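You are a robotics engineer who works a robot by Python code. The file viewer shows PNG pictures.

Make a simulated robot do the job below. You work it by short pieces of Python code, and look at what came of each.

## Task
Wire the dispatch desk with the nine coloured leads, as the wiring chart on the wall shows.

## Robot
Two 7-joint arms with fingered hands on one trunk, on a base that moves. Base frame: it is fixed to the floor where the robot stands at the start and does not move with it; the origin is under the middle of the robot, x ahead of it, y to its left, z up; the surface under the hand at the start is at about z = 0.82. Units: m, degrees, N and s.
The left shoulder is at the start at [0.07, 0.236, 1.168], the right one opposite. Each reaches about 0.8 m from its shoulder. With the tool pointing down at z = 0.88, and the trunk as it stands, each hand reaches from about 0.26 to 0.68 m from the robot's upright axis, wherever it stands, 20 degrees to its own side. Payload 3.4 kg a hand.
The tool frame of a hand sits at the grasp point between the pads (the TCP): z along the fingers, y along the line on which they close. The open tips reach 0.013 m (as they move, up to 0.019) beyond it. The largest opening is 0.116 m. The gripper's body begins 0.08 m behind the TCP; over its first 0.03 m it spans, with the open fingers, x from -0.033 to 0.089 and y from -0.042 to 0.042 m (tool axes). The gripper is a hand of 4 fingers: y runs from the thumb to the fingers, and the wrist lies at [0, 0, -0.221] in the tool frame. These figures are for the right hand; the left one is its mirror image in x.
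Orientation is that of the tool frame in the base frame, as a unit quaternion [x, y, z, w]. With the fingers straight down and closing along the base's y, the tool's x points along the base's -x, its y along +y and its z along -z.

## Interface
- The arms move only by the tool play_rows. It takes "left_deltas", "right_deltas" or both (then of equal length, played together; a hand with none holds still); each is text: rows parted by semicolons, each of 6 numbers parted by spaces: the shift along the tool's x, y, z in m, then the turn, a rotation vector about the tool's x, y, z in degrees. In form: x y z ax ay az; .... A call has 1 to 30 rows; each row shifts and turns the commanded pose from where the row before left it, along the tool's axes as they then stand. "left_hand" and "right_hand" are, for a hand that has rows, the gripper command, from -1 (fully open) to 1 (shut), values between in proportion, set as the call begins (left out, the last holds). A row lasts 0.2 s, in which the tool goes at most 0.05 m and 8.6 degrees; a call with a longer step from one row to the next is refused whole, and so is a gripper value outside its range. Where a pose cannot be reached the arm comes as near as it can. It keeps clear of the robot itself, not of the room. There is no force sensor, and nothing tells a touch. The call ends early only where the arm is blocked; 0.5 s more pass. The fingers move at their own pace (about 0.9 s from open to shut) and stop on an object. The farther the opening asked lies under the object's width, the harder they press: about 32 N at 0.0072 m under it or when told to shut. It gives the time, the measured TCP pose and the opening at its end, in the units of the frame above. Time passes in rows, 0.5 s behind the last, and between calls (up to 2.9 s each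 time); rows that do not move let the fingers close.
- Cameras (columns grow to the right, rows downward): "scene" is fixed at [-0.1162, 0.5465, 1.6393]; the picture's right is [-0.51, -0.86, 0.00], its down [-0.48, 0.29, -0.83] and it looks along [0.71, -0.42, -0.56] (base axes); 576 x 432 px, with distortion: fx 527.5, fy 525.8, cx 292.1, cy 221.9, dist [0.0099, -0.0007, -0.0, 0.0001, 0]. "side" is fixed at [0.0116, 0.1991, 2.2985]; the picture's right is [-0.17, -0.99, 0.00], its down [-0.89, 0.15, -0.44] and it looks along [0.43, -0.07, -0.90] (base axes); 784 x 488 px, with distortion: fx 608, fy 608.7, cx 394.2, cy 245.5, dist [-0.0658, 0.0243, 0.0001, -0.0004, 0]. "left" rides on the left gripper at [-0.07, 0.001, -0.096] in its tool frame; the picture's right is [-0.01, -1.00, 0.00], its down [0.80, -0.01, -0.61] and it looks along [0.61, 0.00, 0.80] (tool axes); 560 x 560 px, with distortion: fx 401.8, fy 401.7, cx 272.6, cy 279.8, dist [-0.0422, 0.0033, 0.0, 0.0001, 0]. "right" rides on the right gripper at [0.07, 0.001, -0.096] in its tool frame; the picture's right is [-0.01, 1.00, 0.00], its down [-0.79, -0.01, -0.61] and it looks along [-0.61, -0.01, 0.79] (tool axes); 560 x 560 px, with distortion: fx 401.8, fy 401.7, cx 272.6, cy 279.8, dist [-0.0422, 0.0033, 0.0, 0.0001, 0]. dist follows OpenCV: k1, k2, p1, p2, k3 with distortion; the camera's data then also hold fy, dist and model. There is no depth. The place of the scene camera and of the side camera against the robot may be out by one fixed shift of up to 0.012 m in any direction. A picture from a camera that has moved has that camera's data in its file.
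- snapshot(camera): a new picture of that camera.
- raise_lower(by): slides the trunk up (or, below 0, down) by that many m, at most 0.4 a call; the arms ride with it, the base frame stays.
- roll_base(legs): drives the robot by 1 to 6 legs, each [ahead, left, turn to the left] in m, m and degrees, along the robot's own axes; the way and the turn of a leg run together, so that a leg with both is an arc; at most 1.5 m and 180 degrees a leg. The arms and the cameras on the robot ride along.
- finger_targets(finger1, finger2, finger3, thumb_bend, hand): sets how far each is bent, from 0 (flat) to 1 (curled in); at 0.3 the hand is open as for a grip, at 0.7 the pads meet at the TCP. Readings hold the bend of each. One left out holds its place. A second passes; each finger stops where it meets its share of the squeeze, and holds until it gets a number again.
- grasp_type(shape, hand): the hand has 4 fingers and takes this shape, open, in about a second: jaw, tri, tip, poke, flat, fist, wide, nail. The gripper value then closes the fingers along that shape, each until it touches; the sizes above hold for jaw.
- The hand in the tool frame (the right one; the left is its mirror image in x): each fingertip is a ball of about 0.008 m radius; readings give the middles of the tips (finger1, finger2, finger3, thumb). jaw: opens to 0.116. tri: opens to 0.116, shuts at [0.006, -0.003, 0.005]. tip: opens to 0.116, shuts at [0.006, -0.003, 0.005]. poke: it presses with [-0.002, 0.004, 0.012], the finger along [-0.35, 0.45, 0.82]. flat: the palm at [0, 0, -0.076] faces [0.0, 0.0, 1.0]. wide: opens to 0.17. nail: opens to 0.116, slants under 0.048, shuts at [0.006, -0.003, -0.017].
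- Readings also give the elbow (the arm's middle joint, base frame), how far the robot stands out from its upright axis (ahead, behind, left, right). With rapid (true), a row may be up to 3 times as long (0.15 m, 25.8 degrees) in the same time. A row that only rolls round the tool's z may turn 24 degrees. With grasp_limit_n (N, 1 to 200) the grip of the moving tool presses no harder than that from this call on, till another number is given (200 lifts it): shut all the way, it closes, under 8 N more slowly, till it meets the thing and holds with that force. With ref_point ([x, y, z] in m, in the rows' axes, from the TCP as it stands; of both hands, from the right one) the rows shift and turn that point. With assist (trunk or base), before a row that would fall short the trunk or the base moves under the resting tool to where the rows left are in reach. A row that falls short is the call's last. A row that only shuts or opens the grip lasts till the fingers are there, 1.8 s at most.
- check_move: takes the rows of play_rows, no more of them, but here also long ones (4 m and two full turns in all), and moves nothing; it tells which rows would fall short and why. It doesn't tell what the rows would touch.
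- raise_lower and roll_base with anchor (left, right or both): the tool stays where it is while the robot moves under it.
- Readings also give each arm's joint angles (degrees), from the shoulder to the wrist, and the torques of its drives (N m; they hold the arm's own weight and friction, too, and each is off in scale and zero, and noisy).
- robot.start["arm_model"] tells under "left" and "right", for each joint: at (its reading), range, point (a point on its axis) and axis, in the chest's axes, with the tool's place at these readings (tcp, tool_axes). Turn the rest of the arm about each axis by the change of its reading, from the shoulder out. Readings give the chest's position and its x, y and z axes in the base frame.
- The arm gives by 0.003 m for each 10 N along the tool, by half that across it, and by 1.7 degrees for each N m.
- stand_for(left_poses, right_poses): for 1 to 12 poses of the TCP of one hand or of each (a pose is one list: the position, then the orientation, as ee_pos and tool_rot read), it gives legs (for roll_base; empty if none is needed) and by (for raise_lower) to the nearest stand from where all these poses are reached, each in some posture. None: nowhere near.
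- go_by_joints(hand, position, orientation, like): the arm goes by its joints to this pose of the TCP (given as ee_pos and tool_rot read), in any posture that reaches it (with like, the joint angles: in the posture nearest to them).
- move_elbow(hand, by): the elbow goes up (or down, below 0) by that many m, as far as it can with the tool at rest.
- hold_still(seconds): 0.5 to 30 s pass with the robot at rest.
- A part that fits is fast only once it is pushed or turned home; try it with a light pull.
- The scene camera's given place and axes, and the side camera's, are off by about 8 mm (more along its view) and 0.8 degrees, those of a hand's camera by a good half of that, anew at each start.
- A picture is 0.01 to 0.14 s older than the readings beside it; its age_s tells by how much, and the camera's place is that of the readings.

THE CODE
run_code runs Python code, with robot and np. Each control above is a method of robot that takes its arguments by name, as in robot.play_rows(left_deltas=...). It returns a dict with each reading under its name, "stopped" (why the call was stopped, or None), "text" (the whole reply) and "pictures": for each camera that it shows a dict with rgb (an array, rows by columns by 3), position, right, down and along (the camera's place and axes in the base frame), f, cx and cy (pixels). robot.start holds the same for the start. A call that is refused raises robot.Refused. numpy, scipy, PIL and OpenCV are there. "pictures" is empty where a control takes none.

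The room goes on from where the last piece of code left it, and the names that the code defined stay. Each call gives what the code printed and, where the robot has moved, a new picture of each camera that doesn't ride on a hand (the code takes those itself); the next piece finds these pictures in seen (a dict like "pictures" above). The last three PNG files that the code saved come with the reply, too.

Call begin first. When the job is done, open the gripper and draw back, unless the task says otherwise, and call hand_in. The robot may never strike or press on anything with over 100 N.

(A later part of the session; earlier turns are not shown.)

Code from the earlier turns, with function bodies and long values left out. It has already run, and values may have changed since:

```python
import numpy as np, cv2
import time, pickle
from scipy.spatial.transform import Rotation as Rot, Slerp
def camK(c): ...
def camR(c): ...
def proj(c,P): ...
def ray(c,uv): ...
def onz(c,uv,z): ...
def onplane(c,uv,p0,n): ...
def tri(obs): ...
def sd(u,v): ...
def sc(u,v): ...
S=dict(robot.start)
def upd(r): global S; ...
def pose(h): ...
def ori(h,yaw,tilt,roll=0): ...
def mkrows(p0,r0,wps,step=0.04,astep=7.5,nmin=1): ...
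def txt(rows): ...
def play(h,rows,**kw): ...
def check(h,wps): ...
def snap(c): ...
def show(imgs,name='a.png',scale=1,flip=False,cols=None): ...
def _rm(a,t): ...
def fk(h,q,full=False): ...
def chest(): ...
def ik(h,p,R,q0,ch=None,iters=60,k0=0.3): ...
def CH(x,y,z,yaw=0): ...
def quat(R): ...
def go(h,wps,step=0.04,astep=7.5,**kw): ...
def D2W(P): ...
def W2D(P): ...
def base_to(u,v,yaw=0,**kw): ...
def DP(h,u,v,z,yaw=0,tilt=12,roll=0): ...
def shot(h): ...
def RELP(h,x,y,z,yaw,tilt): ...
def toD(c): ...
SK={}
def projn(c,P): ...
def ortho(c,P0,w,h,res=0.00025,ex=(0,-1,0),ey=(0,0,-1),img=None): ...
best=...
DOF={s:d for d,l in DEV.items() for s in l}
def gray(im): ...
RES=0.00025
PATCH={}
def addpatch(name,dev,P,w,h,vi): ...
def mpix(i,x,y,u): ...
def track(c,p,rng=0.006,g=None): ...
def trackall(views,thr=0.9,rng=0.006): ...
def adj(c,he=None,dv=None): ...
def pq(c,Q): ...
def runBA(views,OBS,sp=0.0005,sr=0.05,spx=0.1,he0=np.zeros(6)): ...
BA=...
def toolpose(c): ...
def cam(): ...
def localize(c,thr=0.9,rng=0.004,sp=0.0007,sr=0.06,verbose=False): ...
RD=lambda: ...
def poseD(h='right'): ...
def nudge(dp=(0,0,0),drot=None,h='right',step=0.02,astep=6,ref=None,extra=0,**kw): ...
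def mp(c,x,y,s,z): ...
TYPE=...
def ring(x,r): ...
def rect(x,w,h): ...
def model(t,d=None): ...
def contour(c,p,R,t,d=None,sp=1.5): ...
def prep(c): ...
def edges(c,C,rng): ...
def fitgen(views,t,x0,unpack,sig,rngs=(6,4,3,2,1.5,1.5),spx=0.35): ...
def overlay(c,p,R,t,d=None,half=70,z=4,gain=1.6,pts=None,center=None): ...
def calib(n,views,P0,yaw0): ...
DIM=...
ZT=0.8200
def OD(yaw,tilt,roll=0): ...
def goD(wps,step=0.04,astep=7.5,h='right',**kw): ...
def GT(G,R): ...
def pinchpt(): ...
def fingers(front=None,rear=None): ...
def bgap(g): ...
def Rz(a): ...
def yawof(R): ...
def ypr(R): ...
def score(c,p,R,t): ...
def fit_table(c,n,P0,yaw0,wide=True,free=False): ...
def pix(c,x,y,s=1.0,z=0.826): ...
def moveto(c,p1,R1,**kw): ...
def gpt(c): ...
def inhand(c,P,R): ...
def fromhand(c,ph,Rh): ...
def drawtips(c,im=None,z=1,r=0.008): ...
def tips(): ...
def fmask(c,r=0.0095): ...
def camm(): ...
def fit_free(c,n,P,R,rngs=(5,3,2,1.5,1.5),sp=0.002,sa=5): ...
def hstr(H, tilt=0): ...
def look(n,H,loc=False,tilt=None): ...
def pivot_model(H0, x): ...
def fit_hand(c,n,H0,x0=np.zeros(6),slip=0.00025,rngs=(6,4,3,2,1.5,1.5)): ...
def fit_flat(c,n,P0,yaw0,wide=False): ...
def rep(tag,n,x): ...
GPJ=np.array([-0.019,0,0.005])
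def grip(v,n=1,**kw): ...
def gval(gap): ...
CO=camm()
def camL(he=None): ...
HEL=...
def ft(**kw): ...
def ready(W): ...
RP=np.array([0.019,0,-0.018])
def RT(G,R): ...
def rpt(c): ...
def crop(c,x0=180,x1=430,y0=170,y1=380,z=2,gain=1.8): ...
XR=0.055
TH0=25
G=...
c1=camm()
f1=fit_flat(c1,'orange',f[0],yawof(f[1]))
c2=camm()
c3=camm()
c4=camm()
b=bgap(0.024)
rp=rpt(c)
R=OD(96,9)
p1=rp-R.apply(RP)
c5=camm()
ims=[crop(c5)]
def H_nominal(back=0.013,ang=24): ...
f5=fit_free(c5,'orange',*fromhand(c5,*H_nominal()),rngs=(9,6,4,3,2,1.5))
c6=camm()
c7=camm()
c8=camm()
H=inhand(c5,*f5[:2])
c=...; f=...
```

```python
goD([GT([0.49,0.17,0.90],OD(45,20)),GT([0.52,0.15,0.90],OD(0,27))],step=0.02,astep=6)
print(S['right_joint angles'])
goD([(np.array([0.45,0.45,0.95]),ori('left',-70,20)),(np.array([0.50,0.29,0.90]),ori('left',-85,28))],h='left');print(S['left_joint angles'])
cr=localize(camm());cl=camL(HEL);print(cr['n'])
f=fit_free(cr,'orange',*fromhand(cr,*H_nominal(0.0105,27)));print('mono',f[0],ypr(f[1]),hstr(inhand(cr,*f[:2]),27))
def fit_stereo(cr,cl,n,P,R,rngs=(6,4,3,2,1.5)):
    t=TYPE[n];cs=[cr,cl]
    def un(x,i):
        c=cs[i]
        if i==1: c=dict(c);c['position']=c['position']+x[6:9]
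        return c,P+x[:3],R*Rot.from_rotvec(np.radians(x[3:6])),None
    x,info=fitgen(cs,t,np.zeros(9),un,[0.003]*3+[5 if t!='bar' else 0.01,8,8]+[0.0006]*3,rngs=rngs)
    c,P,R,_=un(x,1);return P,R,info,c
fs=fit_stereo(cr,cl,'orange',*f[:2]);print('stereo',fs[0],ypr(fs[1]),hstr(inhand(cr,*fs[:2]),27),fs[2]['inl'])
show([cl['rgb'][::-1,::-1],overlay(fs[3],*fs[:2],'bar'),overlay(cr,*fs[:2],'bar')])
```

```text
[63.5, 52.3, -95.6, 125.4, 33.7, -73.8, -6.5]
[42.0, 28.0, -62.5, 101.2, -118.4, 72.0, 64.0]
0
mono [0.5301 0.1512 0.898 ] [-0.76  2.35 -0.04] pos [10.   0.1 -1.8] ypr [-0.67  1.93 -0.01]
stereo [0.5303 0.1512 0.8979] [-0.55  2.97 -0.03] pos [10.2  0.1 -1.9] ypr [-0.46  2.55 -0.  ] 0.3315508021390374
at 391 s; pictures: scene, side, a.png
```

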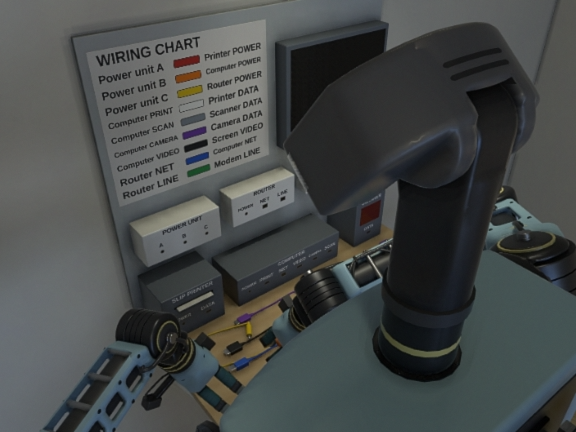

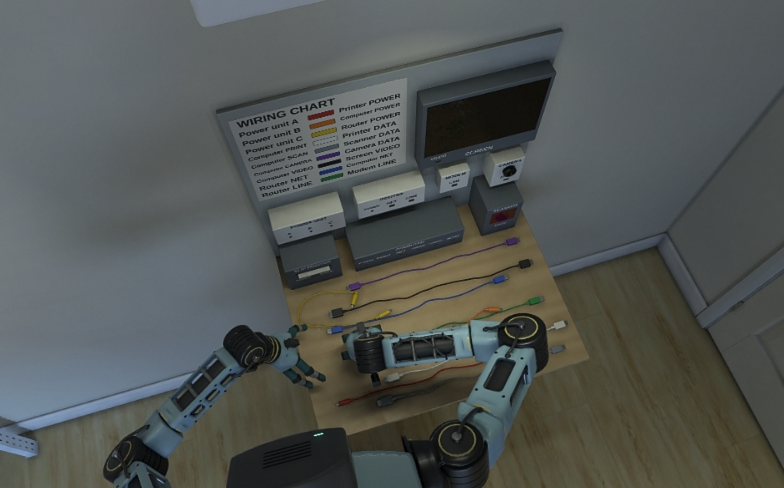

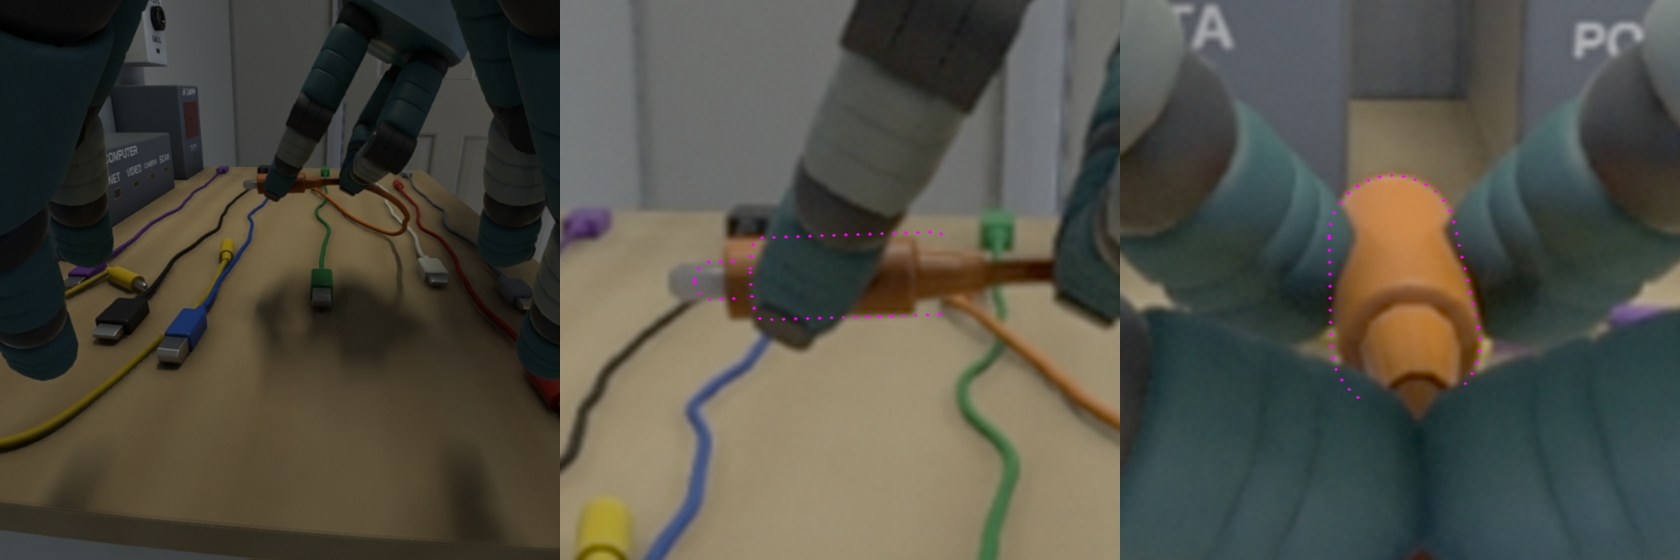

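```python
def park_left():
    go('left',[RELP('left',0.36,0.36,max(1.0,poseD('left')[0][2]),-50,12),RELP('left',0.22,0.52,1.02,-45,5)]);print('left',S['left_joint angles'])
def release(W=0.012):
    ft(finger2=bgap(W+0.010),finger3=bgap(W+0.010))
    grip(gval(max(0.018,W+0.008)),n=2,grasp_limit_n=200)
def putdown(G,yaw,tilt=24,W=0.012):
    goD([GT([G[0],G[1],0.86],OD(yaw,tilt))],step=0.02,astep=6)
    g=pinchpt();nudge((G[0]-g[0],G[1]-g[1],ZT+0.0095-g[2]),step=0.008)
    release(W);nudge((0,0,0.05))
park_left()
goD([GT([0.49,0.19,0.89],OD(45,22))],step=0.02,astep=6)
putdown([0.475,0.245],90)
CO=camm()
goD([GT([0.52,0.15,0.93],OD(40,10)),GT([0.585,0.11,0.93],OD(0,-5))])
c=localize(cam());CY=c
show([CO,c],flip=True)
```

```text
left [41.6, 135.8, -72.7, 122.2, -64.0, 54.9, 27.3]
at 406 s; pictures: scene, side, a.png
```

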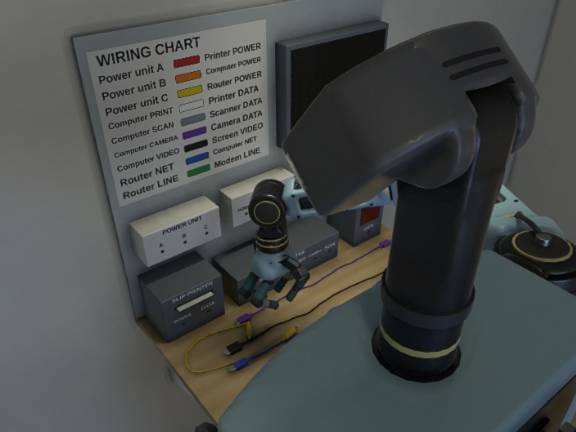

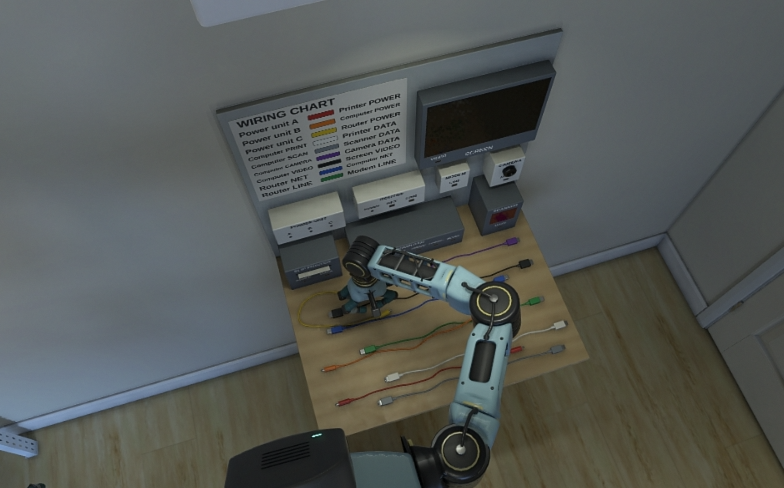

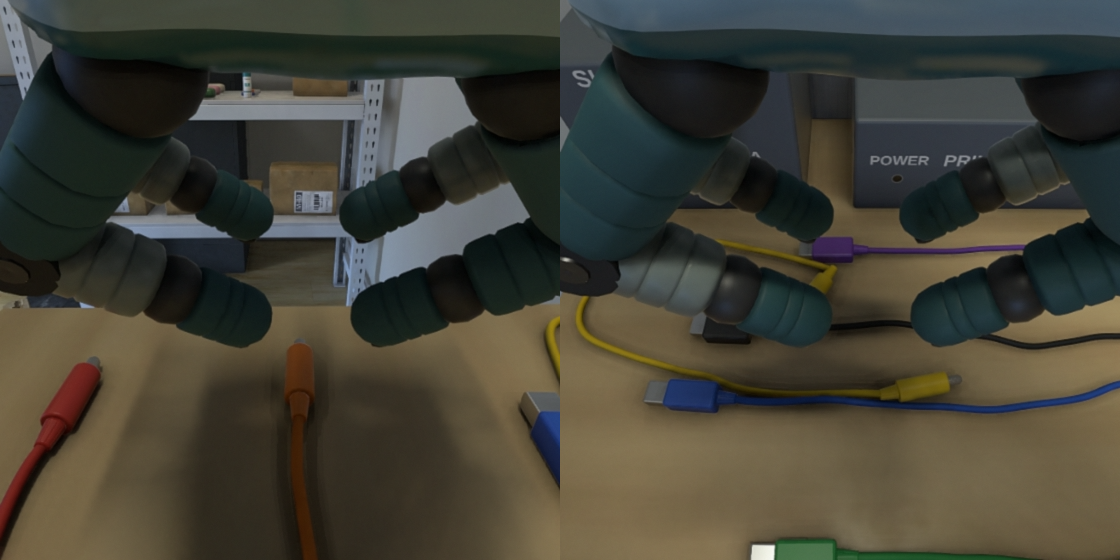

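```python
def topview(c,u0,u1,v0,v1,z=0.823,res=0.0004,grid=0.05,gain=1.6):
    im=ortho(c,[(u0+u1)/2,(v0+v1)/2,z],v1-v0,u1-u0,res,ex=(0,-1,0),ey=(-1,0,0))
    im=np.ascontiguousarray(np.clip(255*(im/255.)**(1/gain),0,255).astype(np.uint8))
    for u in np.arange(np.ceil(u0/grid)*grid,u1,grid):
        y=int((u1-u)/res);cv2.putText(im,'%.2f'%u,(0,y+4),0,0.4,(255,255,255),1)
        for v in np.arange(np.ceil(v0/grid)*grid,v1,grid): cv2.drawMarker(im,(int((v1-v)/res),y),(0,255,255),cv2.MARKER_CROSS,6,1)
    for v in np.arange(np.ceil(v0/grid)*grid,v1,grid): cv2.putText(im,'%.2f'%v,(int((v1-v)/res)-16,12),0,0.4,(255,255,255),1)
    return im
base_to(0.12,0.40)
grip(-1,n=2)
goD([RT([0.585,0.25,0.92],OD(0,-15))]);c=camm()
show([topview(c,0.52,0.70,0.08,0.32,res=0.0003)])
```

```text
at 410 s; pictures: scene, side, a.png
```

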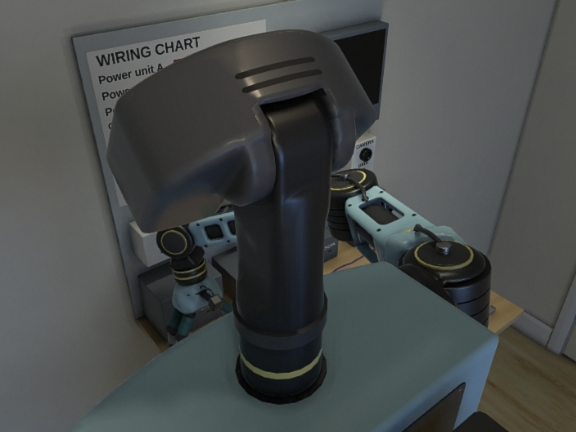

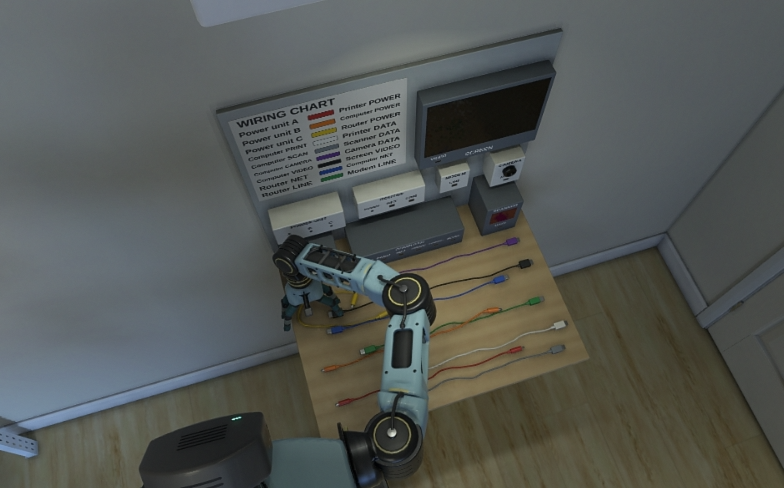

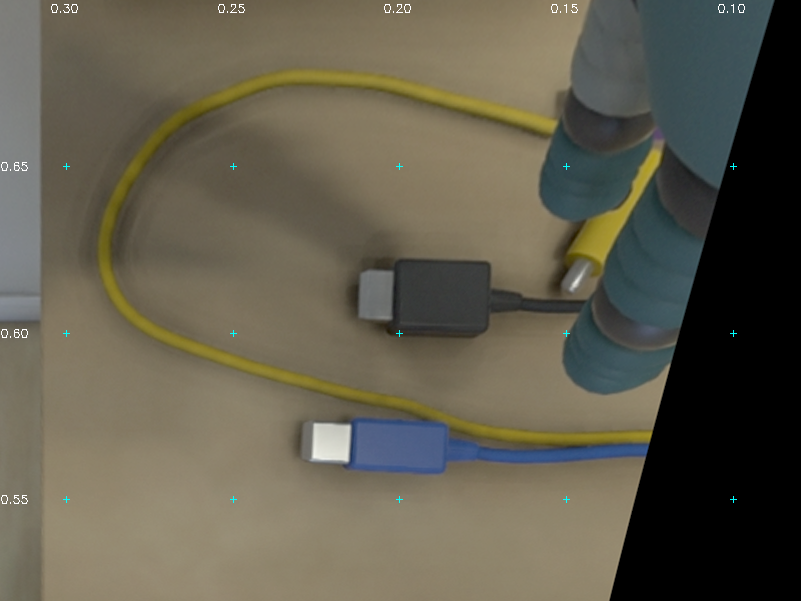

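```python
grip(gval(0.016),n=2,grasp_limit_n=200)
goD([RT([0.588,0.240,0.88],OD(40,0)),RT([0.588,0.240,0.845],OD(68.5,0))],step=0.02);print(S['right_joint angles'])
c=camm();ims=[crop(c)]
moveto(c,*RT([0.588,0.240,ZT+0.006],OD(68.5,0)),step=0.008)
c=camm();ims.append(crop(c));print(rpt(c))
grip(1,n=3,grasp_limit_n=10);print(tips());c=camm();ims.append(crop(c))
nudge((0,0,0.035),step=0.008);print(tips());c=camm();ims.append(crop(c))
show(ims,cols=2)
```

```text
[76.2, 31.3, -108.5, 85.3, 79.4, -63.8, -100.8]
[0.5874 0.2396 0.8295]
[[18.8, 6.8, -15.8], [-18.9, 6.9, -16.5], [-19.0, -7.4, -15.5], [18.9, -5.5, -16.9]]
[[18.8, 6.8, -15.8], [-18.0, 6.1, -15.8], [-18.7, -5.8, -16.2], [18.9, -5.5, -16.9]]
at 419 s; pictures: scene, side, a.png
```

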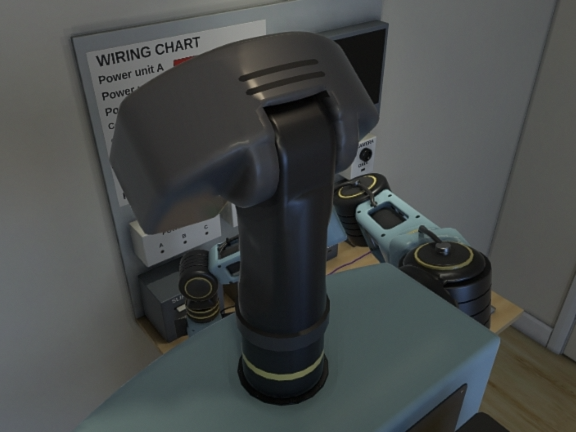

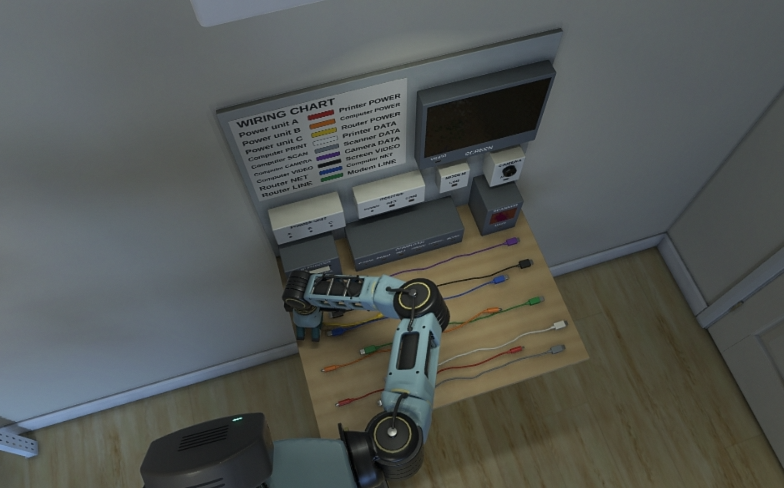

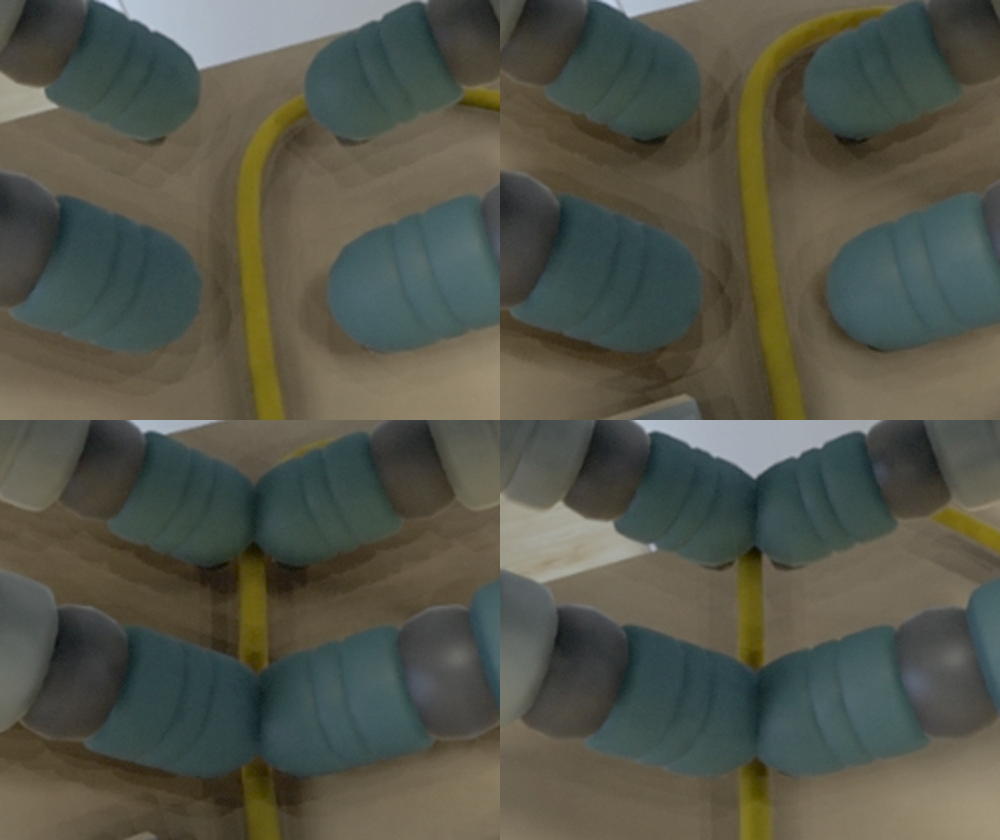

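```python
goD([RT([0.595,0.20,0.92],OD(68.5,0))],step=0.015)
c=camm();a=c['rgb'][::-1,::-1];print(tips())
sc_=snap('scene');sd_=snap('side')
show([a,cv2.resize(sd_['rgb'][240:400,250:410],None,fx=3.5,fy=3.5,interpolation=cv2.INTER_CUBIC)])
```

```text
[[18.8, 6.8, -15.8], [-18.0, 6.1, -15.8], [-18.7, -5.8, -16.2], [18.9, -5.5, -16.9]]
at 421 s; pictures: scene, side, a.png
```

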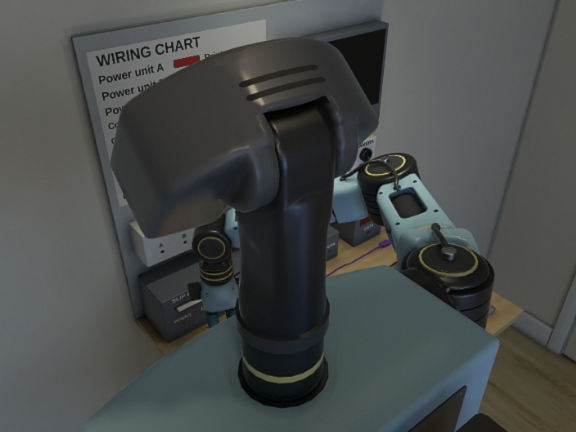

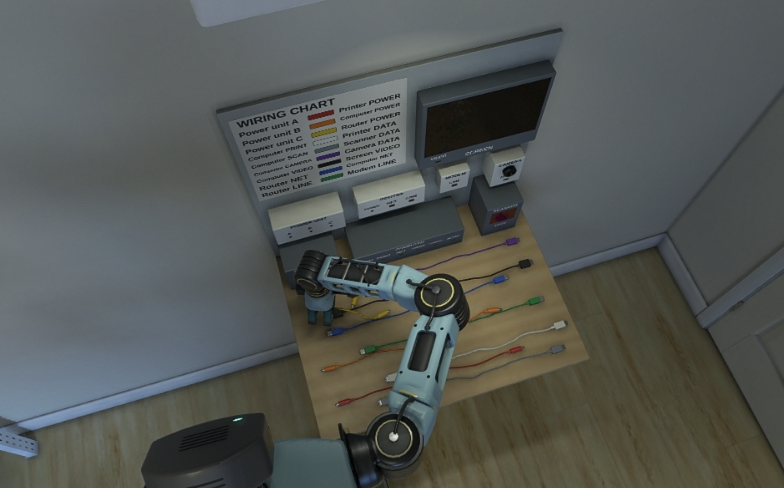

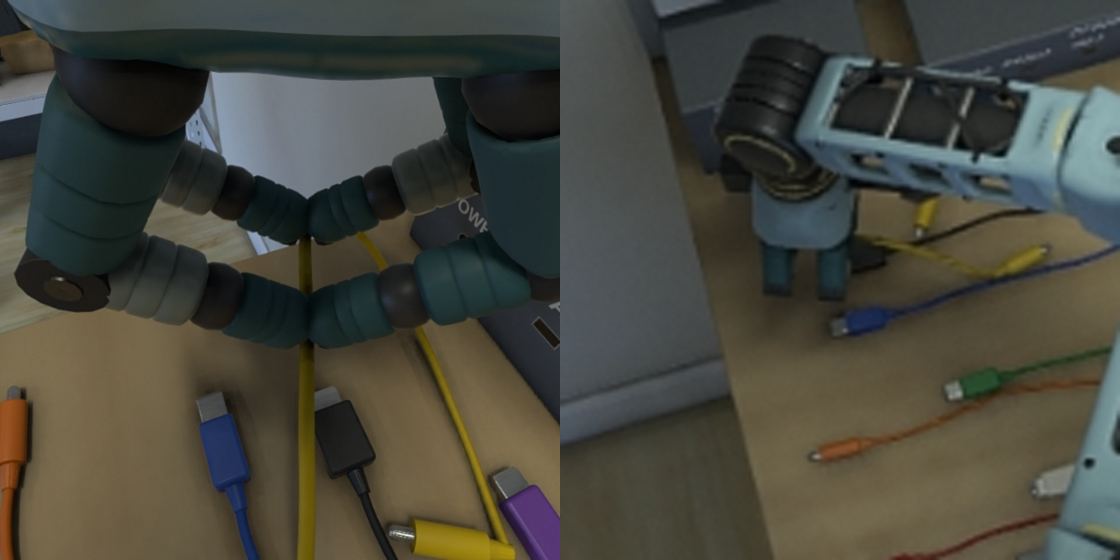

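```python
goD([RT([0.60,0.14,1.02],OD(68.5,0)),RT([0.60,0.11,1.12],OD(68.5,0))],step=0.015);print(S['right_joint angles'])
a=crop(camm(),z=1)
base_to(-0.02,0.05);print(rpt(camm()))
upd(robot.hold_still(seconds=2))
c=camm();print(tips())
show([a,c['rgb'][::-1,::-1]])
```

```text
[101.7, 57.0, -94.5, 98.8, 96.8, -94.2, -116.8]
[ 0.4552 -0.2391  1.1191]
[[18.8, 6.8, -15.8], [-18.0, 6.1, -15.8], [-18.7, -5.8, -16.2], [18.9, -5.5, -16.9]]
at 430 s; pictures: scene, side, a.png
```

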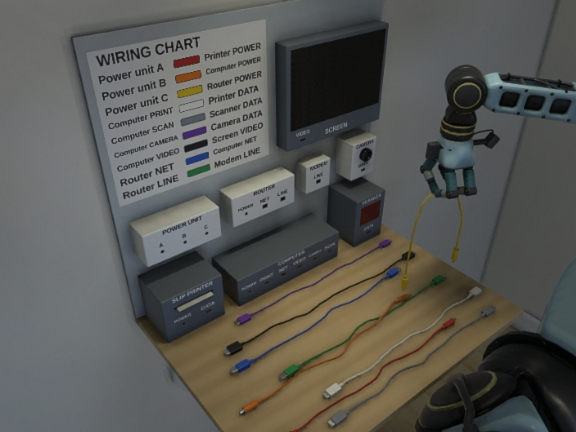

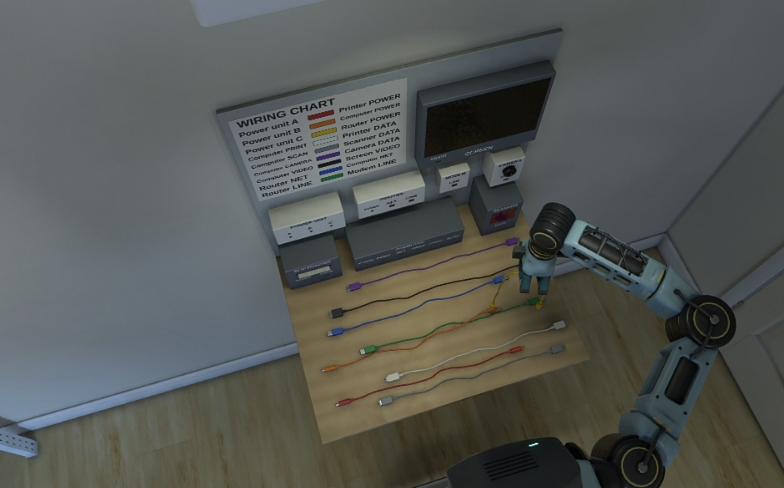

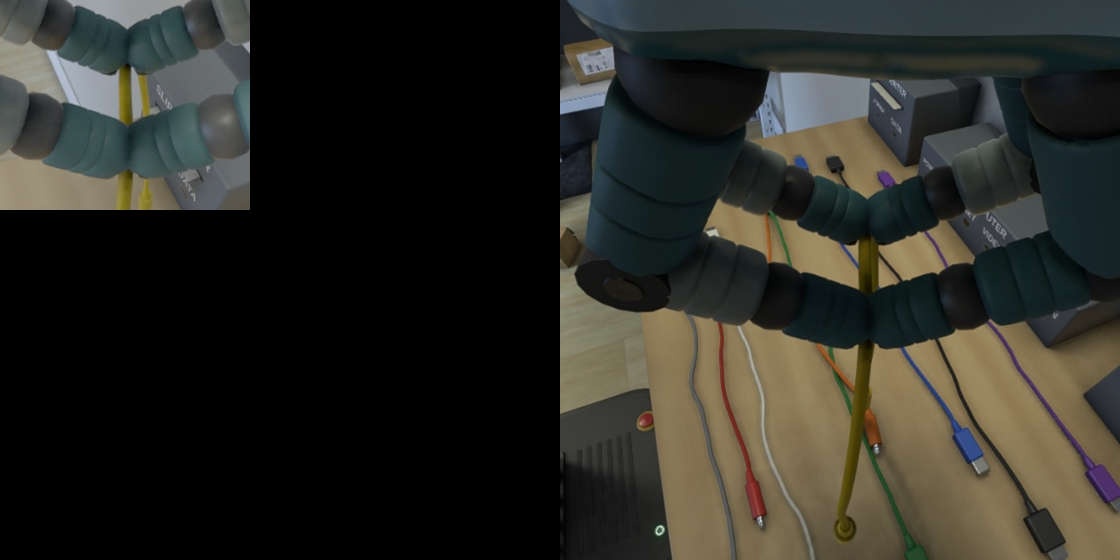

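```python
goD([RT([0.428,-0.33,1.11],OD(76,0))],step=0.01);upd(robot.hold_still(seconds=2))
a=snap('scene')['rgb']
wps=[RT([0.428,v,z],OD(76,0)) for v,z in [(-0.33,1.075),(-0.29,1.045),(-0.235,1.0),(-0.18,0.95),(-0.13,0.90),(-0.09,0.86),(-0.075,0.834)]]
goD(wps,step=0.012)
c=camm()
show([cv2.resize(a[130:400,300:570],None,fx=2,fy=2),c['rgb'][::-1,::-1]])
```

```text
at 443 s; pictures: scene, side, a.png
```

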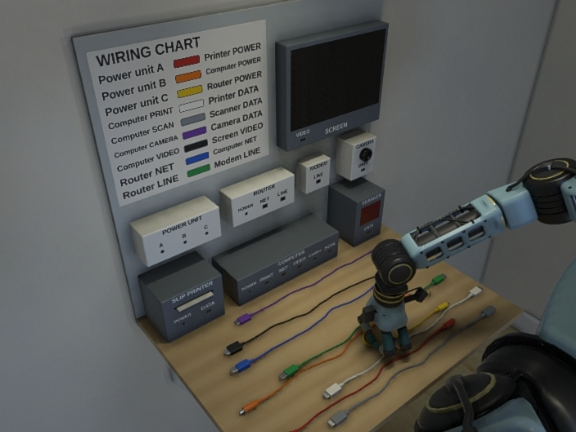

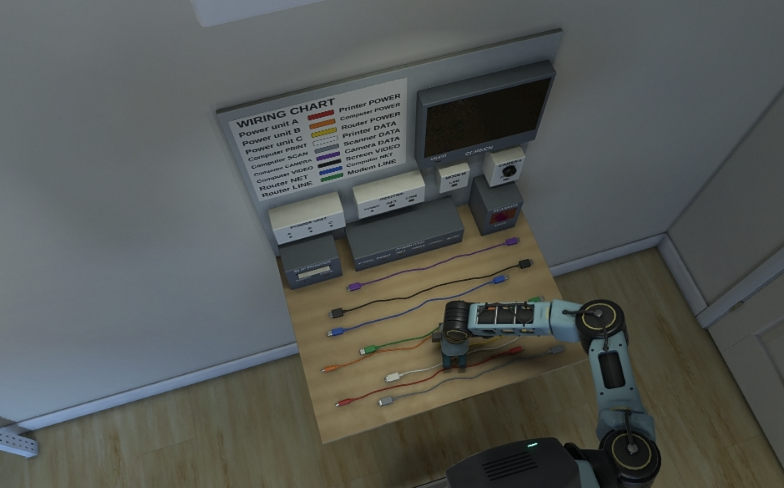

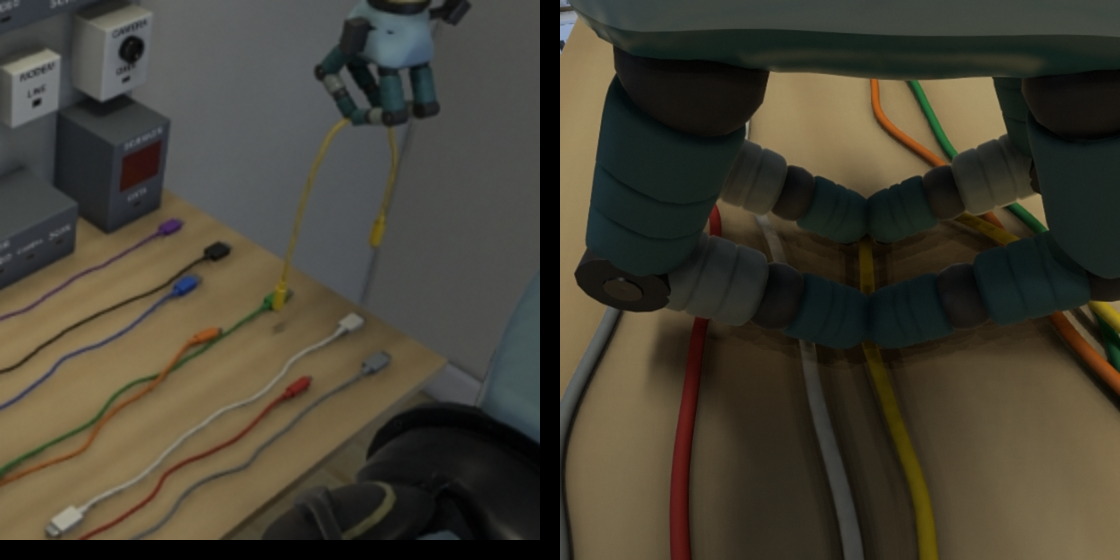

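```python
grip(gval(0.018),n=2,grasp_limit_n=200);nudge((0,0,0.06))
fingers(front=0,rear=0)
c=cam();HANDMASK=None
def handmask0():
    m=np.zeros((560,560),np.uint8)
    cv2.fillPoly(m,[np.array([(0,0),(560,0),(560,265),(525,200),(478,135),(455,85),(215,85),(205,125),(165,150),(110,225),(45,295),(0,355)])],1)
    return m[::-1,::-1]
HM0=handmask0()
def mosaic(cs,u0=0.27,u1=0.72,v0=-0.40,v1=0.32,res=0.0005,z=0.823):
    best=None
    for c in cs:
        im=topview(c,u0,u1,v0,v1,z,res)
        yy,xx=np.mgrid[:560,:560];w=(np.minimum(cv2.distanceTransform((1-np.pad(HM0,1,constant_values=1)).astype(np.uint8),cv2.DIST_L2,3)[1:-1,1:-1],250)).astype(np.float32)
        W=ortho(c,[(u0+u1)/2,(v0+v1)/2,z],v1-v0,u1-u0,res,ex=(0,-1,0),ey=(-1,0,0),img=w)
        if best is None: best=[im,W]
        else:
            m=W>best[1];best[0][m]=im[m];best[1][m]=W[m]
    return best[0]
def overview(vs=(-0.24,0.0,0.2),u=0.55,z=1.06,bu=0.05):
    if S['right_bend'][1]>0.05 or S['right_bend'][0]>0.05: fingers(front=0,rear=0)
    cs=[]
    goD([(poseD()[0]*[1,1,0]+[0,0,max(poseD()[0][2],0.98)],poseD()[1])]) if poseD()[0][2]<0.97 else None
    for v in vs:
        b=W2D(list(S['robot x, y, heading'][:2])+[0])
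        if abs(b[1]-0.22-v)>0.12 or abs(b[0]-bu)>0.08: base_to(bu,v+0.22)
        goD([(np.array([u,v,z]),OD(0,-15))]);cs.append(localize(cam()))
    return cs
OV=overview();show([mosaic(OV)])
```

```text
at 461 s; pictures: scene, side, a.png
```

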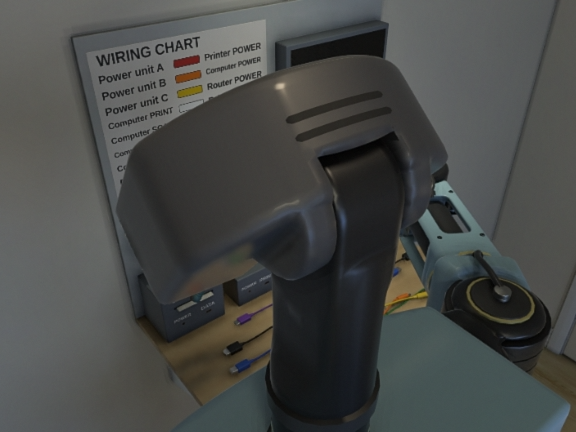

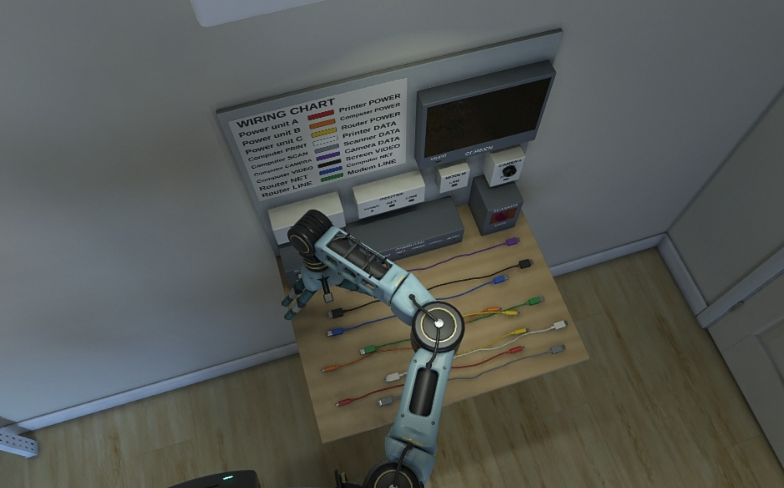

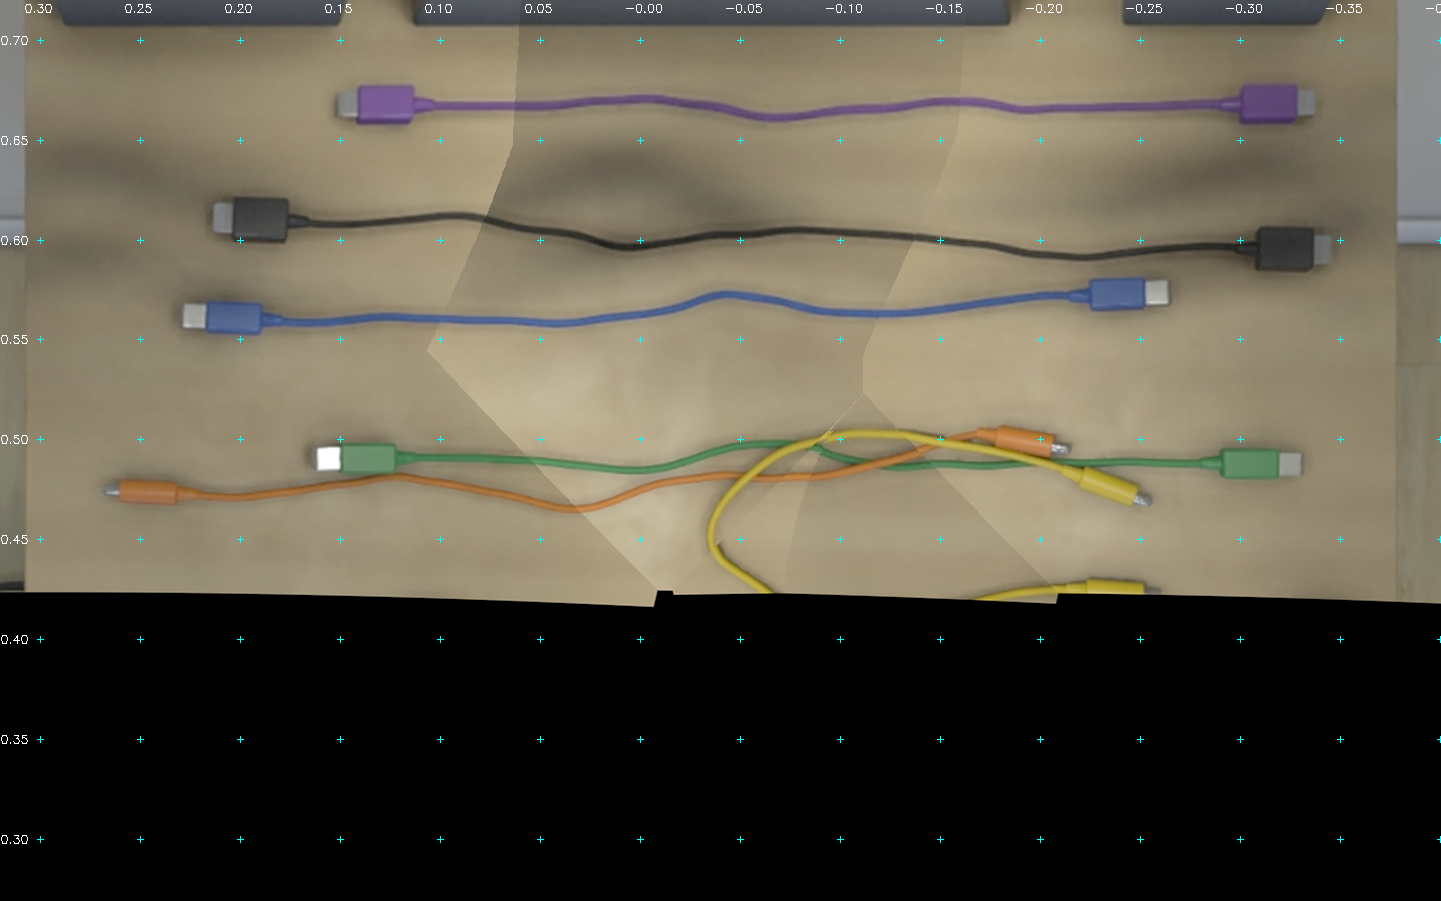

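```python
PATCH0=dict(PATCH)
PATCH2={}
for k in SK:
    offs=[(0,0.0155)] if k in 'ABC' else [(dv,0.0155) for dv in (-0.012,-0.006,0,0.006,0.012)]
    for dv,dz in offs:
        P=SK[k]+[0,dv,dz];w,h=0.011,0.013
        T=gray(ortho(BA['cams'][best[k]],P,w,h,RES))
        if T.std()>8: PATCH2['%s_%d'%(k,round(dv*1000))]=dict(dev=DOF[k],P=P,w=w,h=h,T=T,vi=best[k])
for n,p in PATCH0.items():
    if not(n.endswith('_l') or n.endswith('_r')):
        for dv in (-0.006,0.006):
            P=p['P']+[0,dv,0];PATCH2[n+'%d'%round(dv*1000)]=dict(dev=p['dev'],P=P,w=0.012,h=0.013,T=gray(ortho(BA['cams'][p['vi']],P,0.012,0.013,RES)),vi=p['vi'])
PATCH=PATCH2;print(len(PATCH))
def fmask(c,r=0.0092):
    p,R=toolpose(c);m=np.zeros((560,560),np.uint8)
    for i,t in enumerate(c['tips']):
        sy=1 if i<2 else -1;d=np.array([0,sy*0.74,-0.67]) if t[2]<-0.009 else np.array([0,sy*0.42,-0.9])
        for s,rr in ((0,r),(0.005,r),(0.010,r),(0.015,r+0.0005),(0.02,r+0.001),(0.03,r+0.001),(0.04,r+0.002)):
            P=p+R.apply(t+s*d);u=projn(c,P);dd=(P-c['position'])@c['along']
            cv2.circle(m,(int(round(u[0])),int(round(u[1]))),int(rr/dd*402),1,-1)
    return m
def baseD(): return W2D(list(S['robot x, y, heading'][:2])+[0])[:2]
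def stand(u,v,tol=0.05):
    b=baseD()
    if abs(b[0]-u)>tol or abs(b[1]-v)>tol: base_to(u,v)
def LH(ang): return OD(0,ang).inv()      # level plug axes in the tool frame for hand tilt ang
def fit_grip(c,n,H,s0=None,rngs=(6,4,3,2,1.5,1.5),ss=0.0008,multi=True):
    """in-hand fit. H: start; s0: prior place of the shoulder ahead of the pinch"""
    t=TYPE[n];p,r=toolpose(c);Rh=H[1];q=Rh.inv().apply(H[0]-GPJ)
    if s0 is not None: q[0]=s0
    def un(x,i):
        R=Rh*Rot.from_rotvec(np.radians(x[3:6]));return c,p+r.apply(GPJ+R.apply(x[:3])),r*R,None
    bst=None
    for dz,da in ((0,0),(0.0015,0),(-0.0015,0),(0,5),(0,-5)) if multi else ((0,0),):
        x,info=fitgen([c],t,np.r_[q+[0,0,dz],0,da,0],un,[ss,0.002,0.002,4 if t!='bar' else 0.01,5,5],rngs=rngs,spx=0.6)
        W=info['D'][0][2];info['N']=int(((W>0.2)&(np.abs(info['r'])<0.8)).sum());info['inl']=info['N']/max(1,(W>0.2).sum())
        if bst is None or info['N']>bst[1]['N']+2: bst=(x,info)
        if info['inl']>0.92: break
    x,info=bst;_,P,R,_=un(x,0);info['q']=x[:3]
    return P,R,info
def gstr(c,P,R):
    ph,Rh=inhand(c,P,R);q=Rh.inv().apply(ph-GPJ);return 'q %s ypr(27) %s'%((q*1000).round(1),ypr(OD(0,27)*Rh).round(1))
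def nailopen(gap=0.018):
    if S['right_shape']!='nail': upd(robot.grasp_type(shape='nail',hand='right'))
    grip(gval(gap),n=2,grasp_limit_n=200)
XR=0.056;TH0=22
def hover(n,P0,yaw0,z=0.87):
    """hover over a lying plug and find it"""
    nailopen()
    G=np.array([P0[0],P0[1],0])+Rz(yaw0).apply([-XR,0,0]);R=OD(yaw0,TH0)
    p,r=poseD();zt=max(0.93,z);y0=np.degrees(np.arctan2(-r.apply([1,0,0])[1],-r.apply([1,0,0])[0]))
    wps=[]
    if p[2]<0.91: wps.append((p*[1,1,0]+[0,0,zt],r))
    if abs(yaw0-y0)>100: wps.append(RT([(G[0]+p[0])/2,(G[1]+p[1])/2,max(zt,p[2])],OD((yaw0+y0)/2,12)))
    wps+=[RT([G[0],G[1],zt],R),RT([G[0],G[1],z],R)]
    goD(wps);c=camm();f=fit_flat(c,n,P0,yaw0,wide=True)
    print('hover',f[0].round(4),round(yawof(f[1]),1),'inl',round(f[2]['inl'],2),'q',S['right_joint angles'])
    return c,f
def take(n,c,f,lat=0.0):
    global H,S0
    t=TYPE[n];W=DIM[t][1]/1000;ims=[overlay(c,f[0],f[1],t,half=70,z=3)]
    G=f[0]+f[1].apply([-XR,lat,0]);moveto(c,*RT([G[0],G[1],ZT+0.026],OD(yawof(f[1]),TH0)),step=0.012)
    c=camm();f2=fit_flat(c,n,f[0],yawof(f[1]));d=f[1].inv().apply(f2[0]-f[0]);P=f[0]+f[1].apply([d[0]*0.3,d[1],0]);R=f2[1]
    G=P+R.apply([-XR,lat,0]);moveto(c,*RT([G[0],G[1],ZT+0.0075],OD(yawof(R),TH0)),step=0.008)
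    c=camm();xr=[-R.inv().apply(rpt(c)-P)[0]];ims.append(crop(c))
    grip(1,n=3,grasp_limit_n=8);c=camm();xr.append(-R.inv().apply(rpt(c)-P)[0]);zr=rpt(c)[2]
    nudge((0,0,0.018),step=0.006)
    play('right',[[0]*6],grasp_limit_n=200)
    ft(finger2=0.45,finger3=0.45);b=bgap(W+0.013);ft(finger2=b,finger3=b)
    c=camm();ims.append(crop(c));R9=OD(yawof(R),9)
    p1=rpt(c)-R9.apply(RP);p1[2]+=ZT+0.0096-(p1+R9.apply(GPJ))[2]
    moveto(c,p1,R9,step=0.006)
    S0=float(np.mean(xr))-0.0437
    c=camm();H=(GPJ+LH(26).apply([S0,0,-0.001]),LH(26))
    g=fit_grip(c,n,H,S0,rngs=(9,6,4,3,2,1.5));ims.append(overlay(c,g[0],g[1],t,half=70,z=3))
    print('xr',np.round(xr,4),'zr',round(zr,4),'pinch z',round(gpt(c)[2],4),'before',gstr(c,*g[:2]),round(g[2]['inl'],2),g[2]['N'])
    H=inhand(c,*g[:2]);return ims
def pinch(n,lift=0.03):
    global H
    t=TYPE[n];ft(finger2=0.72,finger3=0.72)
    nudge((0,0,lift),step=0.008)
    c=camm();q=H[1].inv().apply(H[0]-GPJ);q[1]=(c['tips'][1][1]+c['tips'][2][1])/2
    g=fit_grip(c,n,(GPJ+H[1].apply(q),H[1]),S0,rngs=(9,6,4,3,2,1.5));H=inhand(c,*g[:2])
    print('held',gstr(c,*g[:2]),round(g[2]['inl'],2),g[2]['N'],tips());return [overlay(c,g[0],g[1],t,half=70,z=3)]
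stand(0.15,-0.10)
c,f=hover('black',[0.596,-0.337],-91)
assert f[2]['inl']>0.8
ims=take('black',c,f);show(ims,cols=4)
```

```text
110
hover [ 0.5949 -0.336   0.8254] -91.4 inl 0.89 q [73.9, 33.6, -105.3, 93.6, 65.0, -87.7, 68.2]
xr [0.056  0.0591] zr 0.8309 pinch z 0.8298 before q [13.8 -1.9 -0.9] ypr(27) [-3.6 -1.3  3.4] 0.93 25
at 480 s; pictures: scene, side, a.png
```

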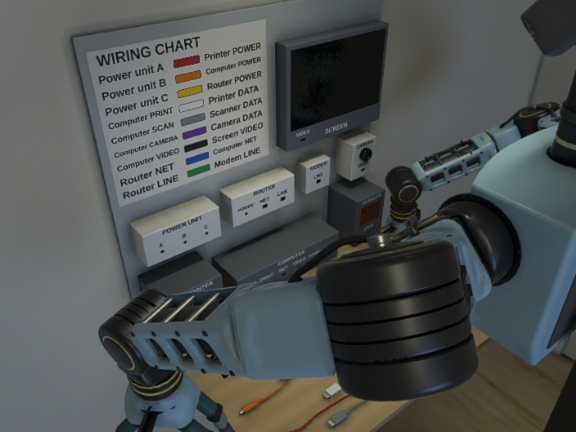

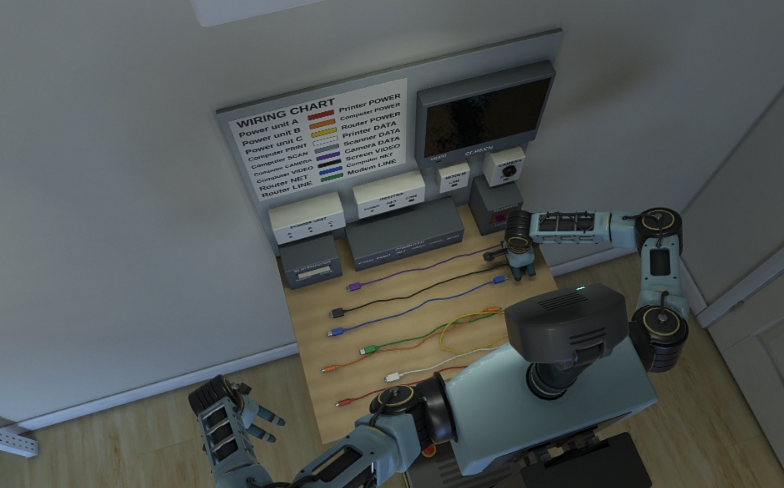

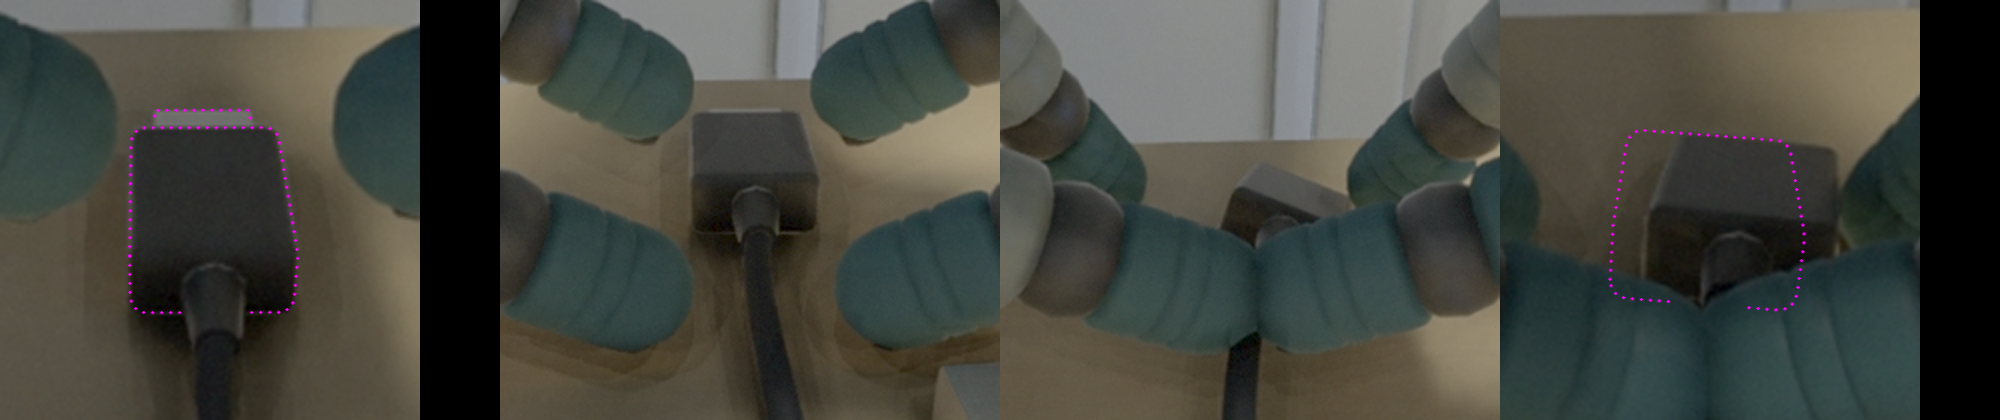

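```python
def search_grip(c,n,s0,ang=26):
    t=TYPE[n];p,r=toolpose(c);cand=[]
    for lat in np.arange(-0.009,0.0091,0.0015):
        for ky in (0.6,1.3):
            for dz in (-0.004,-0.0015,0.001):
                for ro in ((-10,0,10) if t!='bar' else (0,)):
                    R=LH(ang)*Rot.from_euler('ZYX',[np.degrees(lat/0.042)*ky,np.degrees(-dz/0.042),ro],degrees=True);ph=GPJ+LH(ang).apply([0,lat,dz])+R.apply([s0,0,0])
                    C,_=contour(c,p+r.apply(ph),r*R,t,sp=4);off,w=edges(c,C,2.5);cand.append((float(np.sum(w*np.exp(-0.5*(off/1.5)**2))),ph,R))
    cand.sort(key=lambda a:-a[0]);res=[fit_grip(c,n,a[1:],s0,rngs=(5,3,2,1.5,1.5),multi=False) for a in cand[:5]]
    return max(res,key=lambda g:g[2]['N'])
def centre(n,tol=0.0015,tries=3):
    global H
    t=TYPE[n];ims=[]
    for k in range(tries):
        c=camm();g=search_grip(c,n,S0);H=inhand(c,*g[:2]);ims.append(overlay(c,g[0],g[1],t,half=70,z=3))
        p,r=toolpose(c);m=g[0]+g[1].apply([-S0,0,0]);lat=r.inv().apply(m-p)[1]
        print('centre',gstr(c,*g[:2]),'lat',round(lat*1000,1),round(g[2]['inl'],2),g[2]['N'],'z',round(gpt(c)[2],4))
        if abs(lat)<tol or k==tries-1: break
        nudge((0,0,0),drot=(0,0,np.degrees(lat/0.042)),ref=poseD()[0]+poseD()[1].apply(RP),astep=3)
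    return ims
t0=time.time();ims=centre('black');print(time.time()-t0);show(ims)
```

```text
centre q [14.  -6.9 -0.9] ypr(27) [-9.7 -0.9  2.7] lat -6.8 0.97 66 z 0.8298
centre q [13.9 -7.3 -0.7] ypr(27) [-10.   -0.5   3.9] lat -7.1 1.0 68 z 0.8289
centre q [14.  -6.7 -0.8] ypr(27) [-9.  -0.5  3.3] lat -6.6 1.0 69 z 0.8307
12.343507766723633
at 483 s; pictures: scene, side, a.png
```

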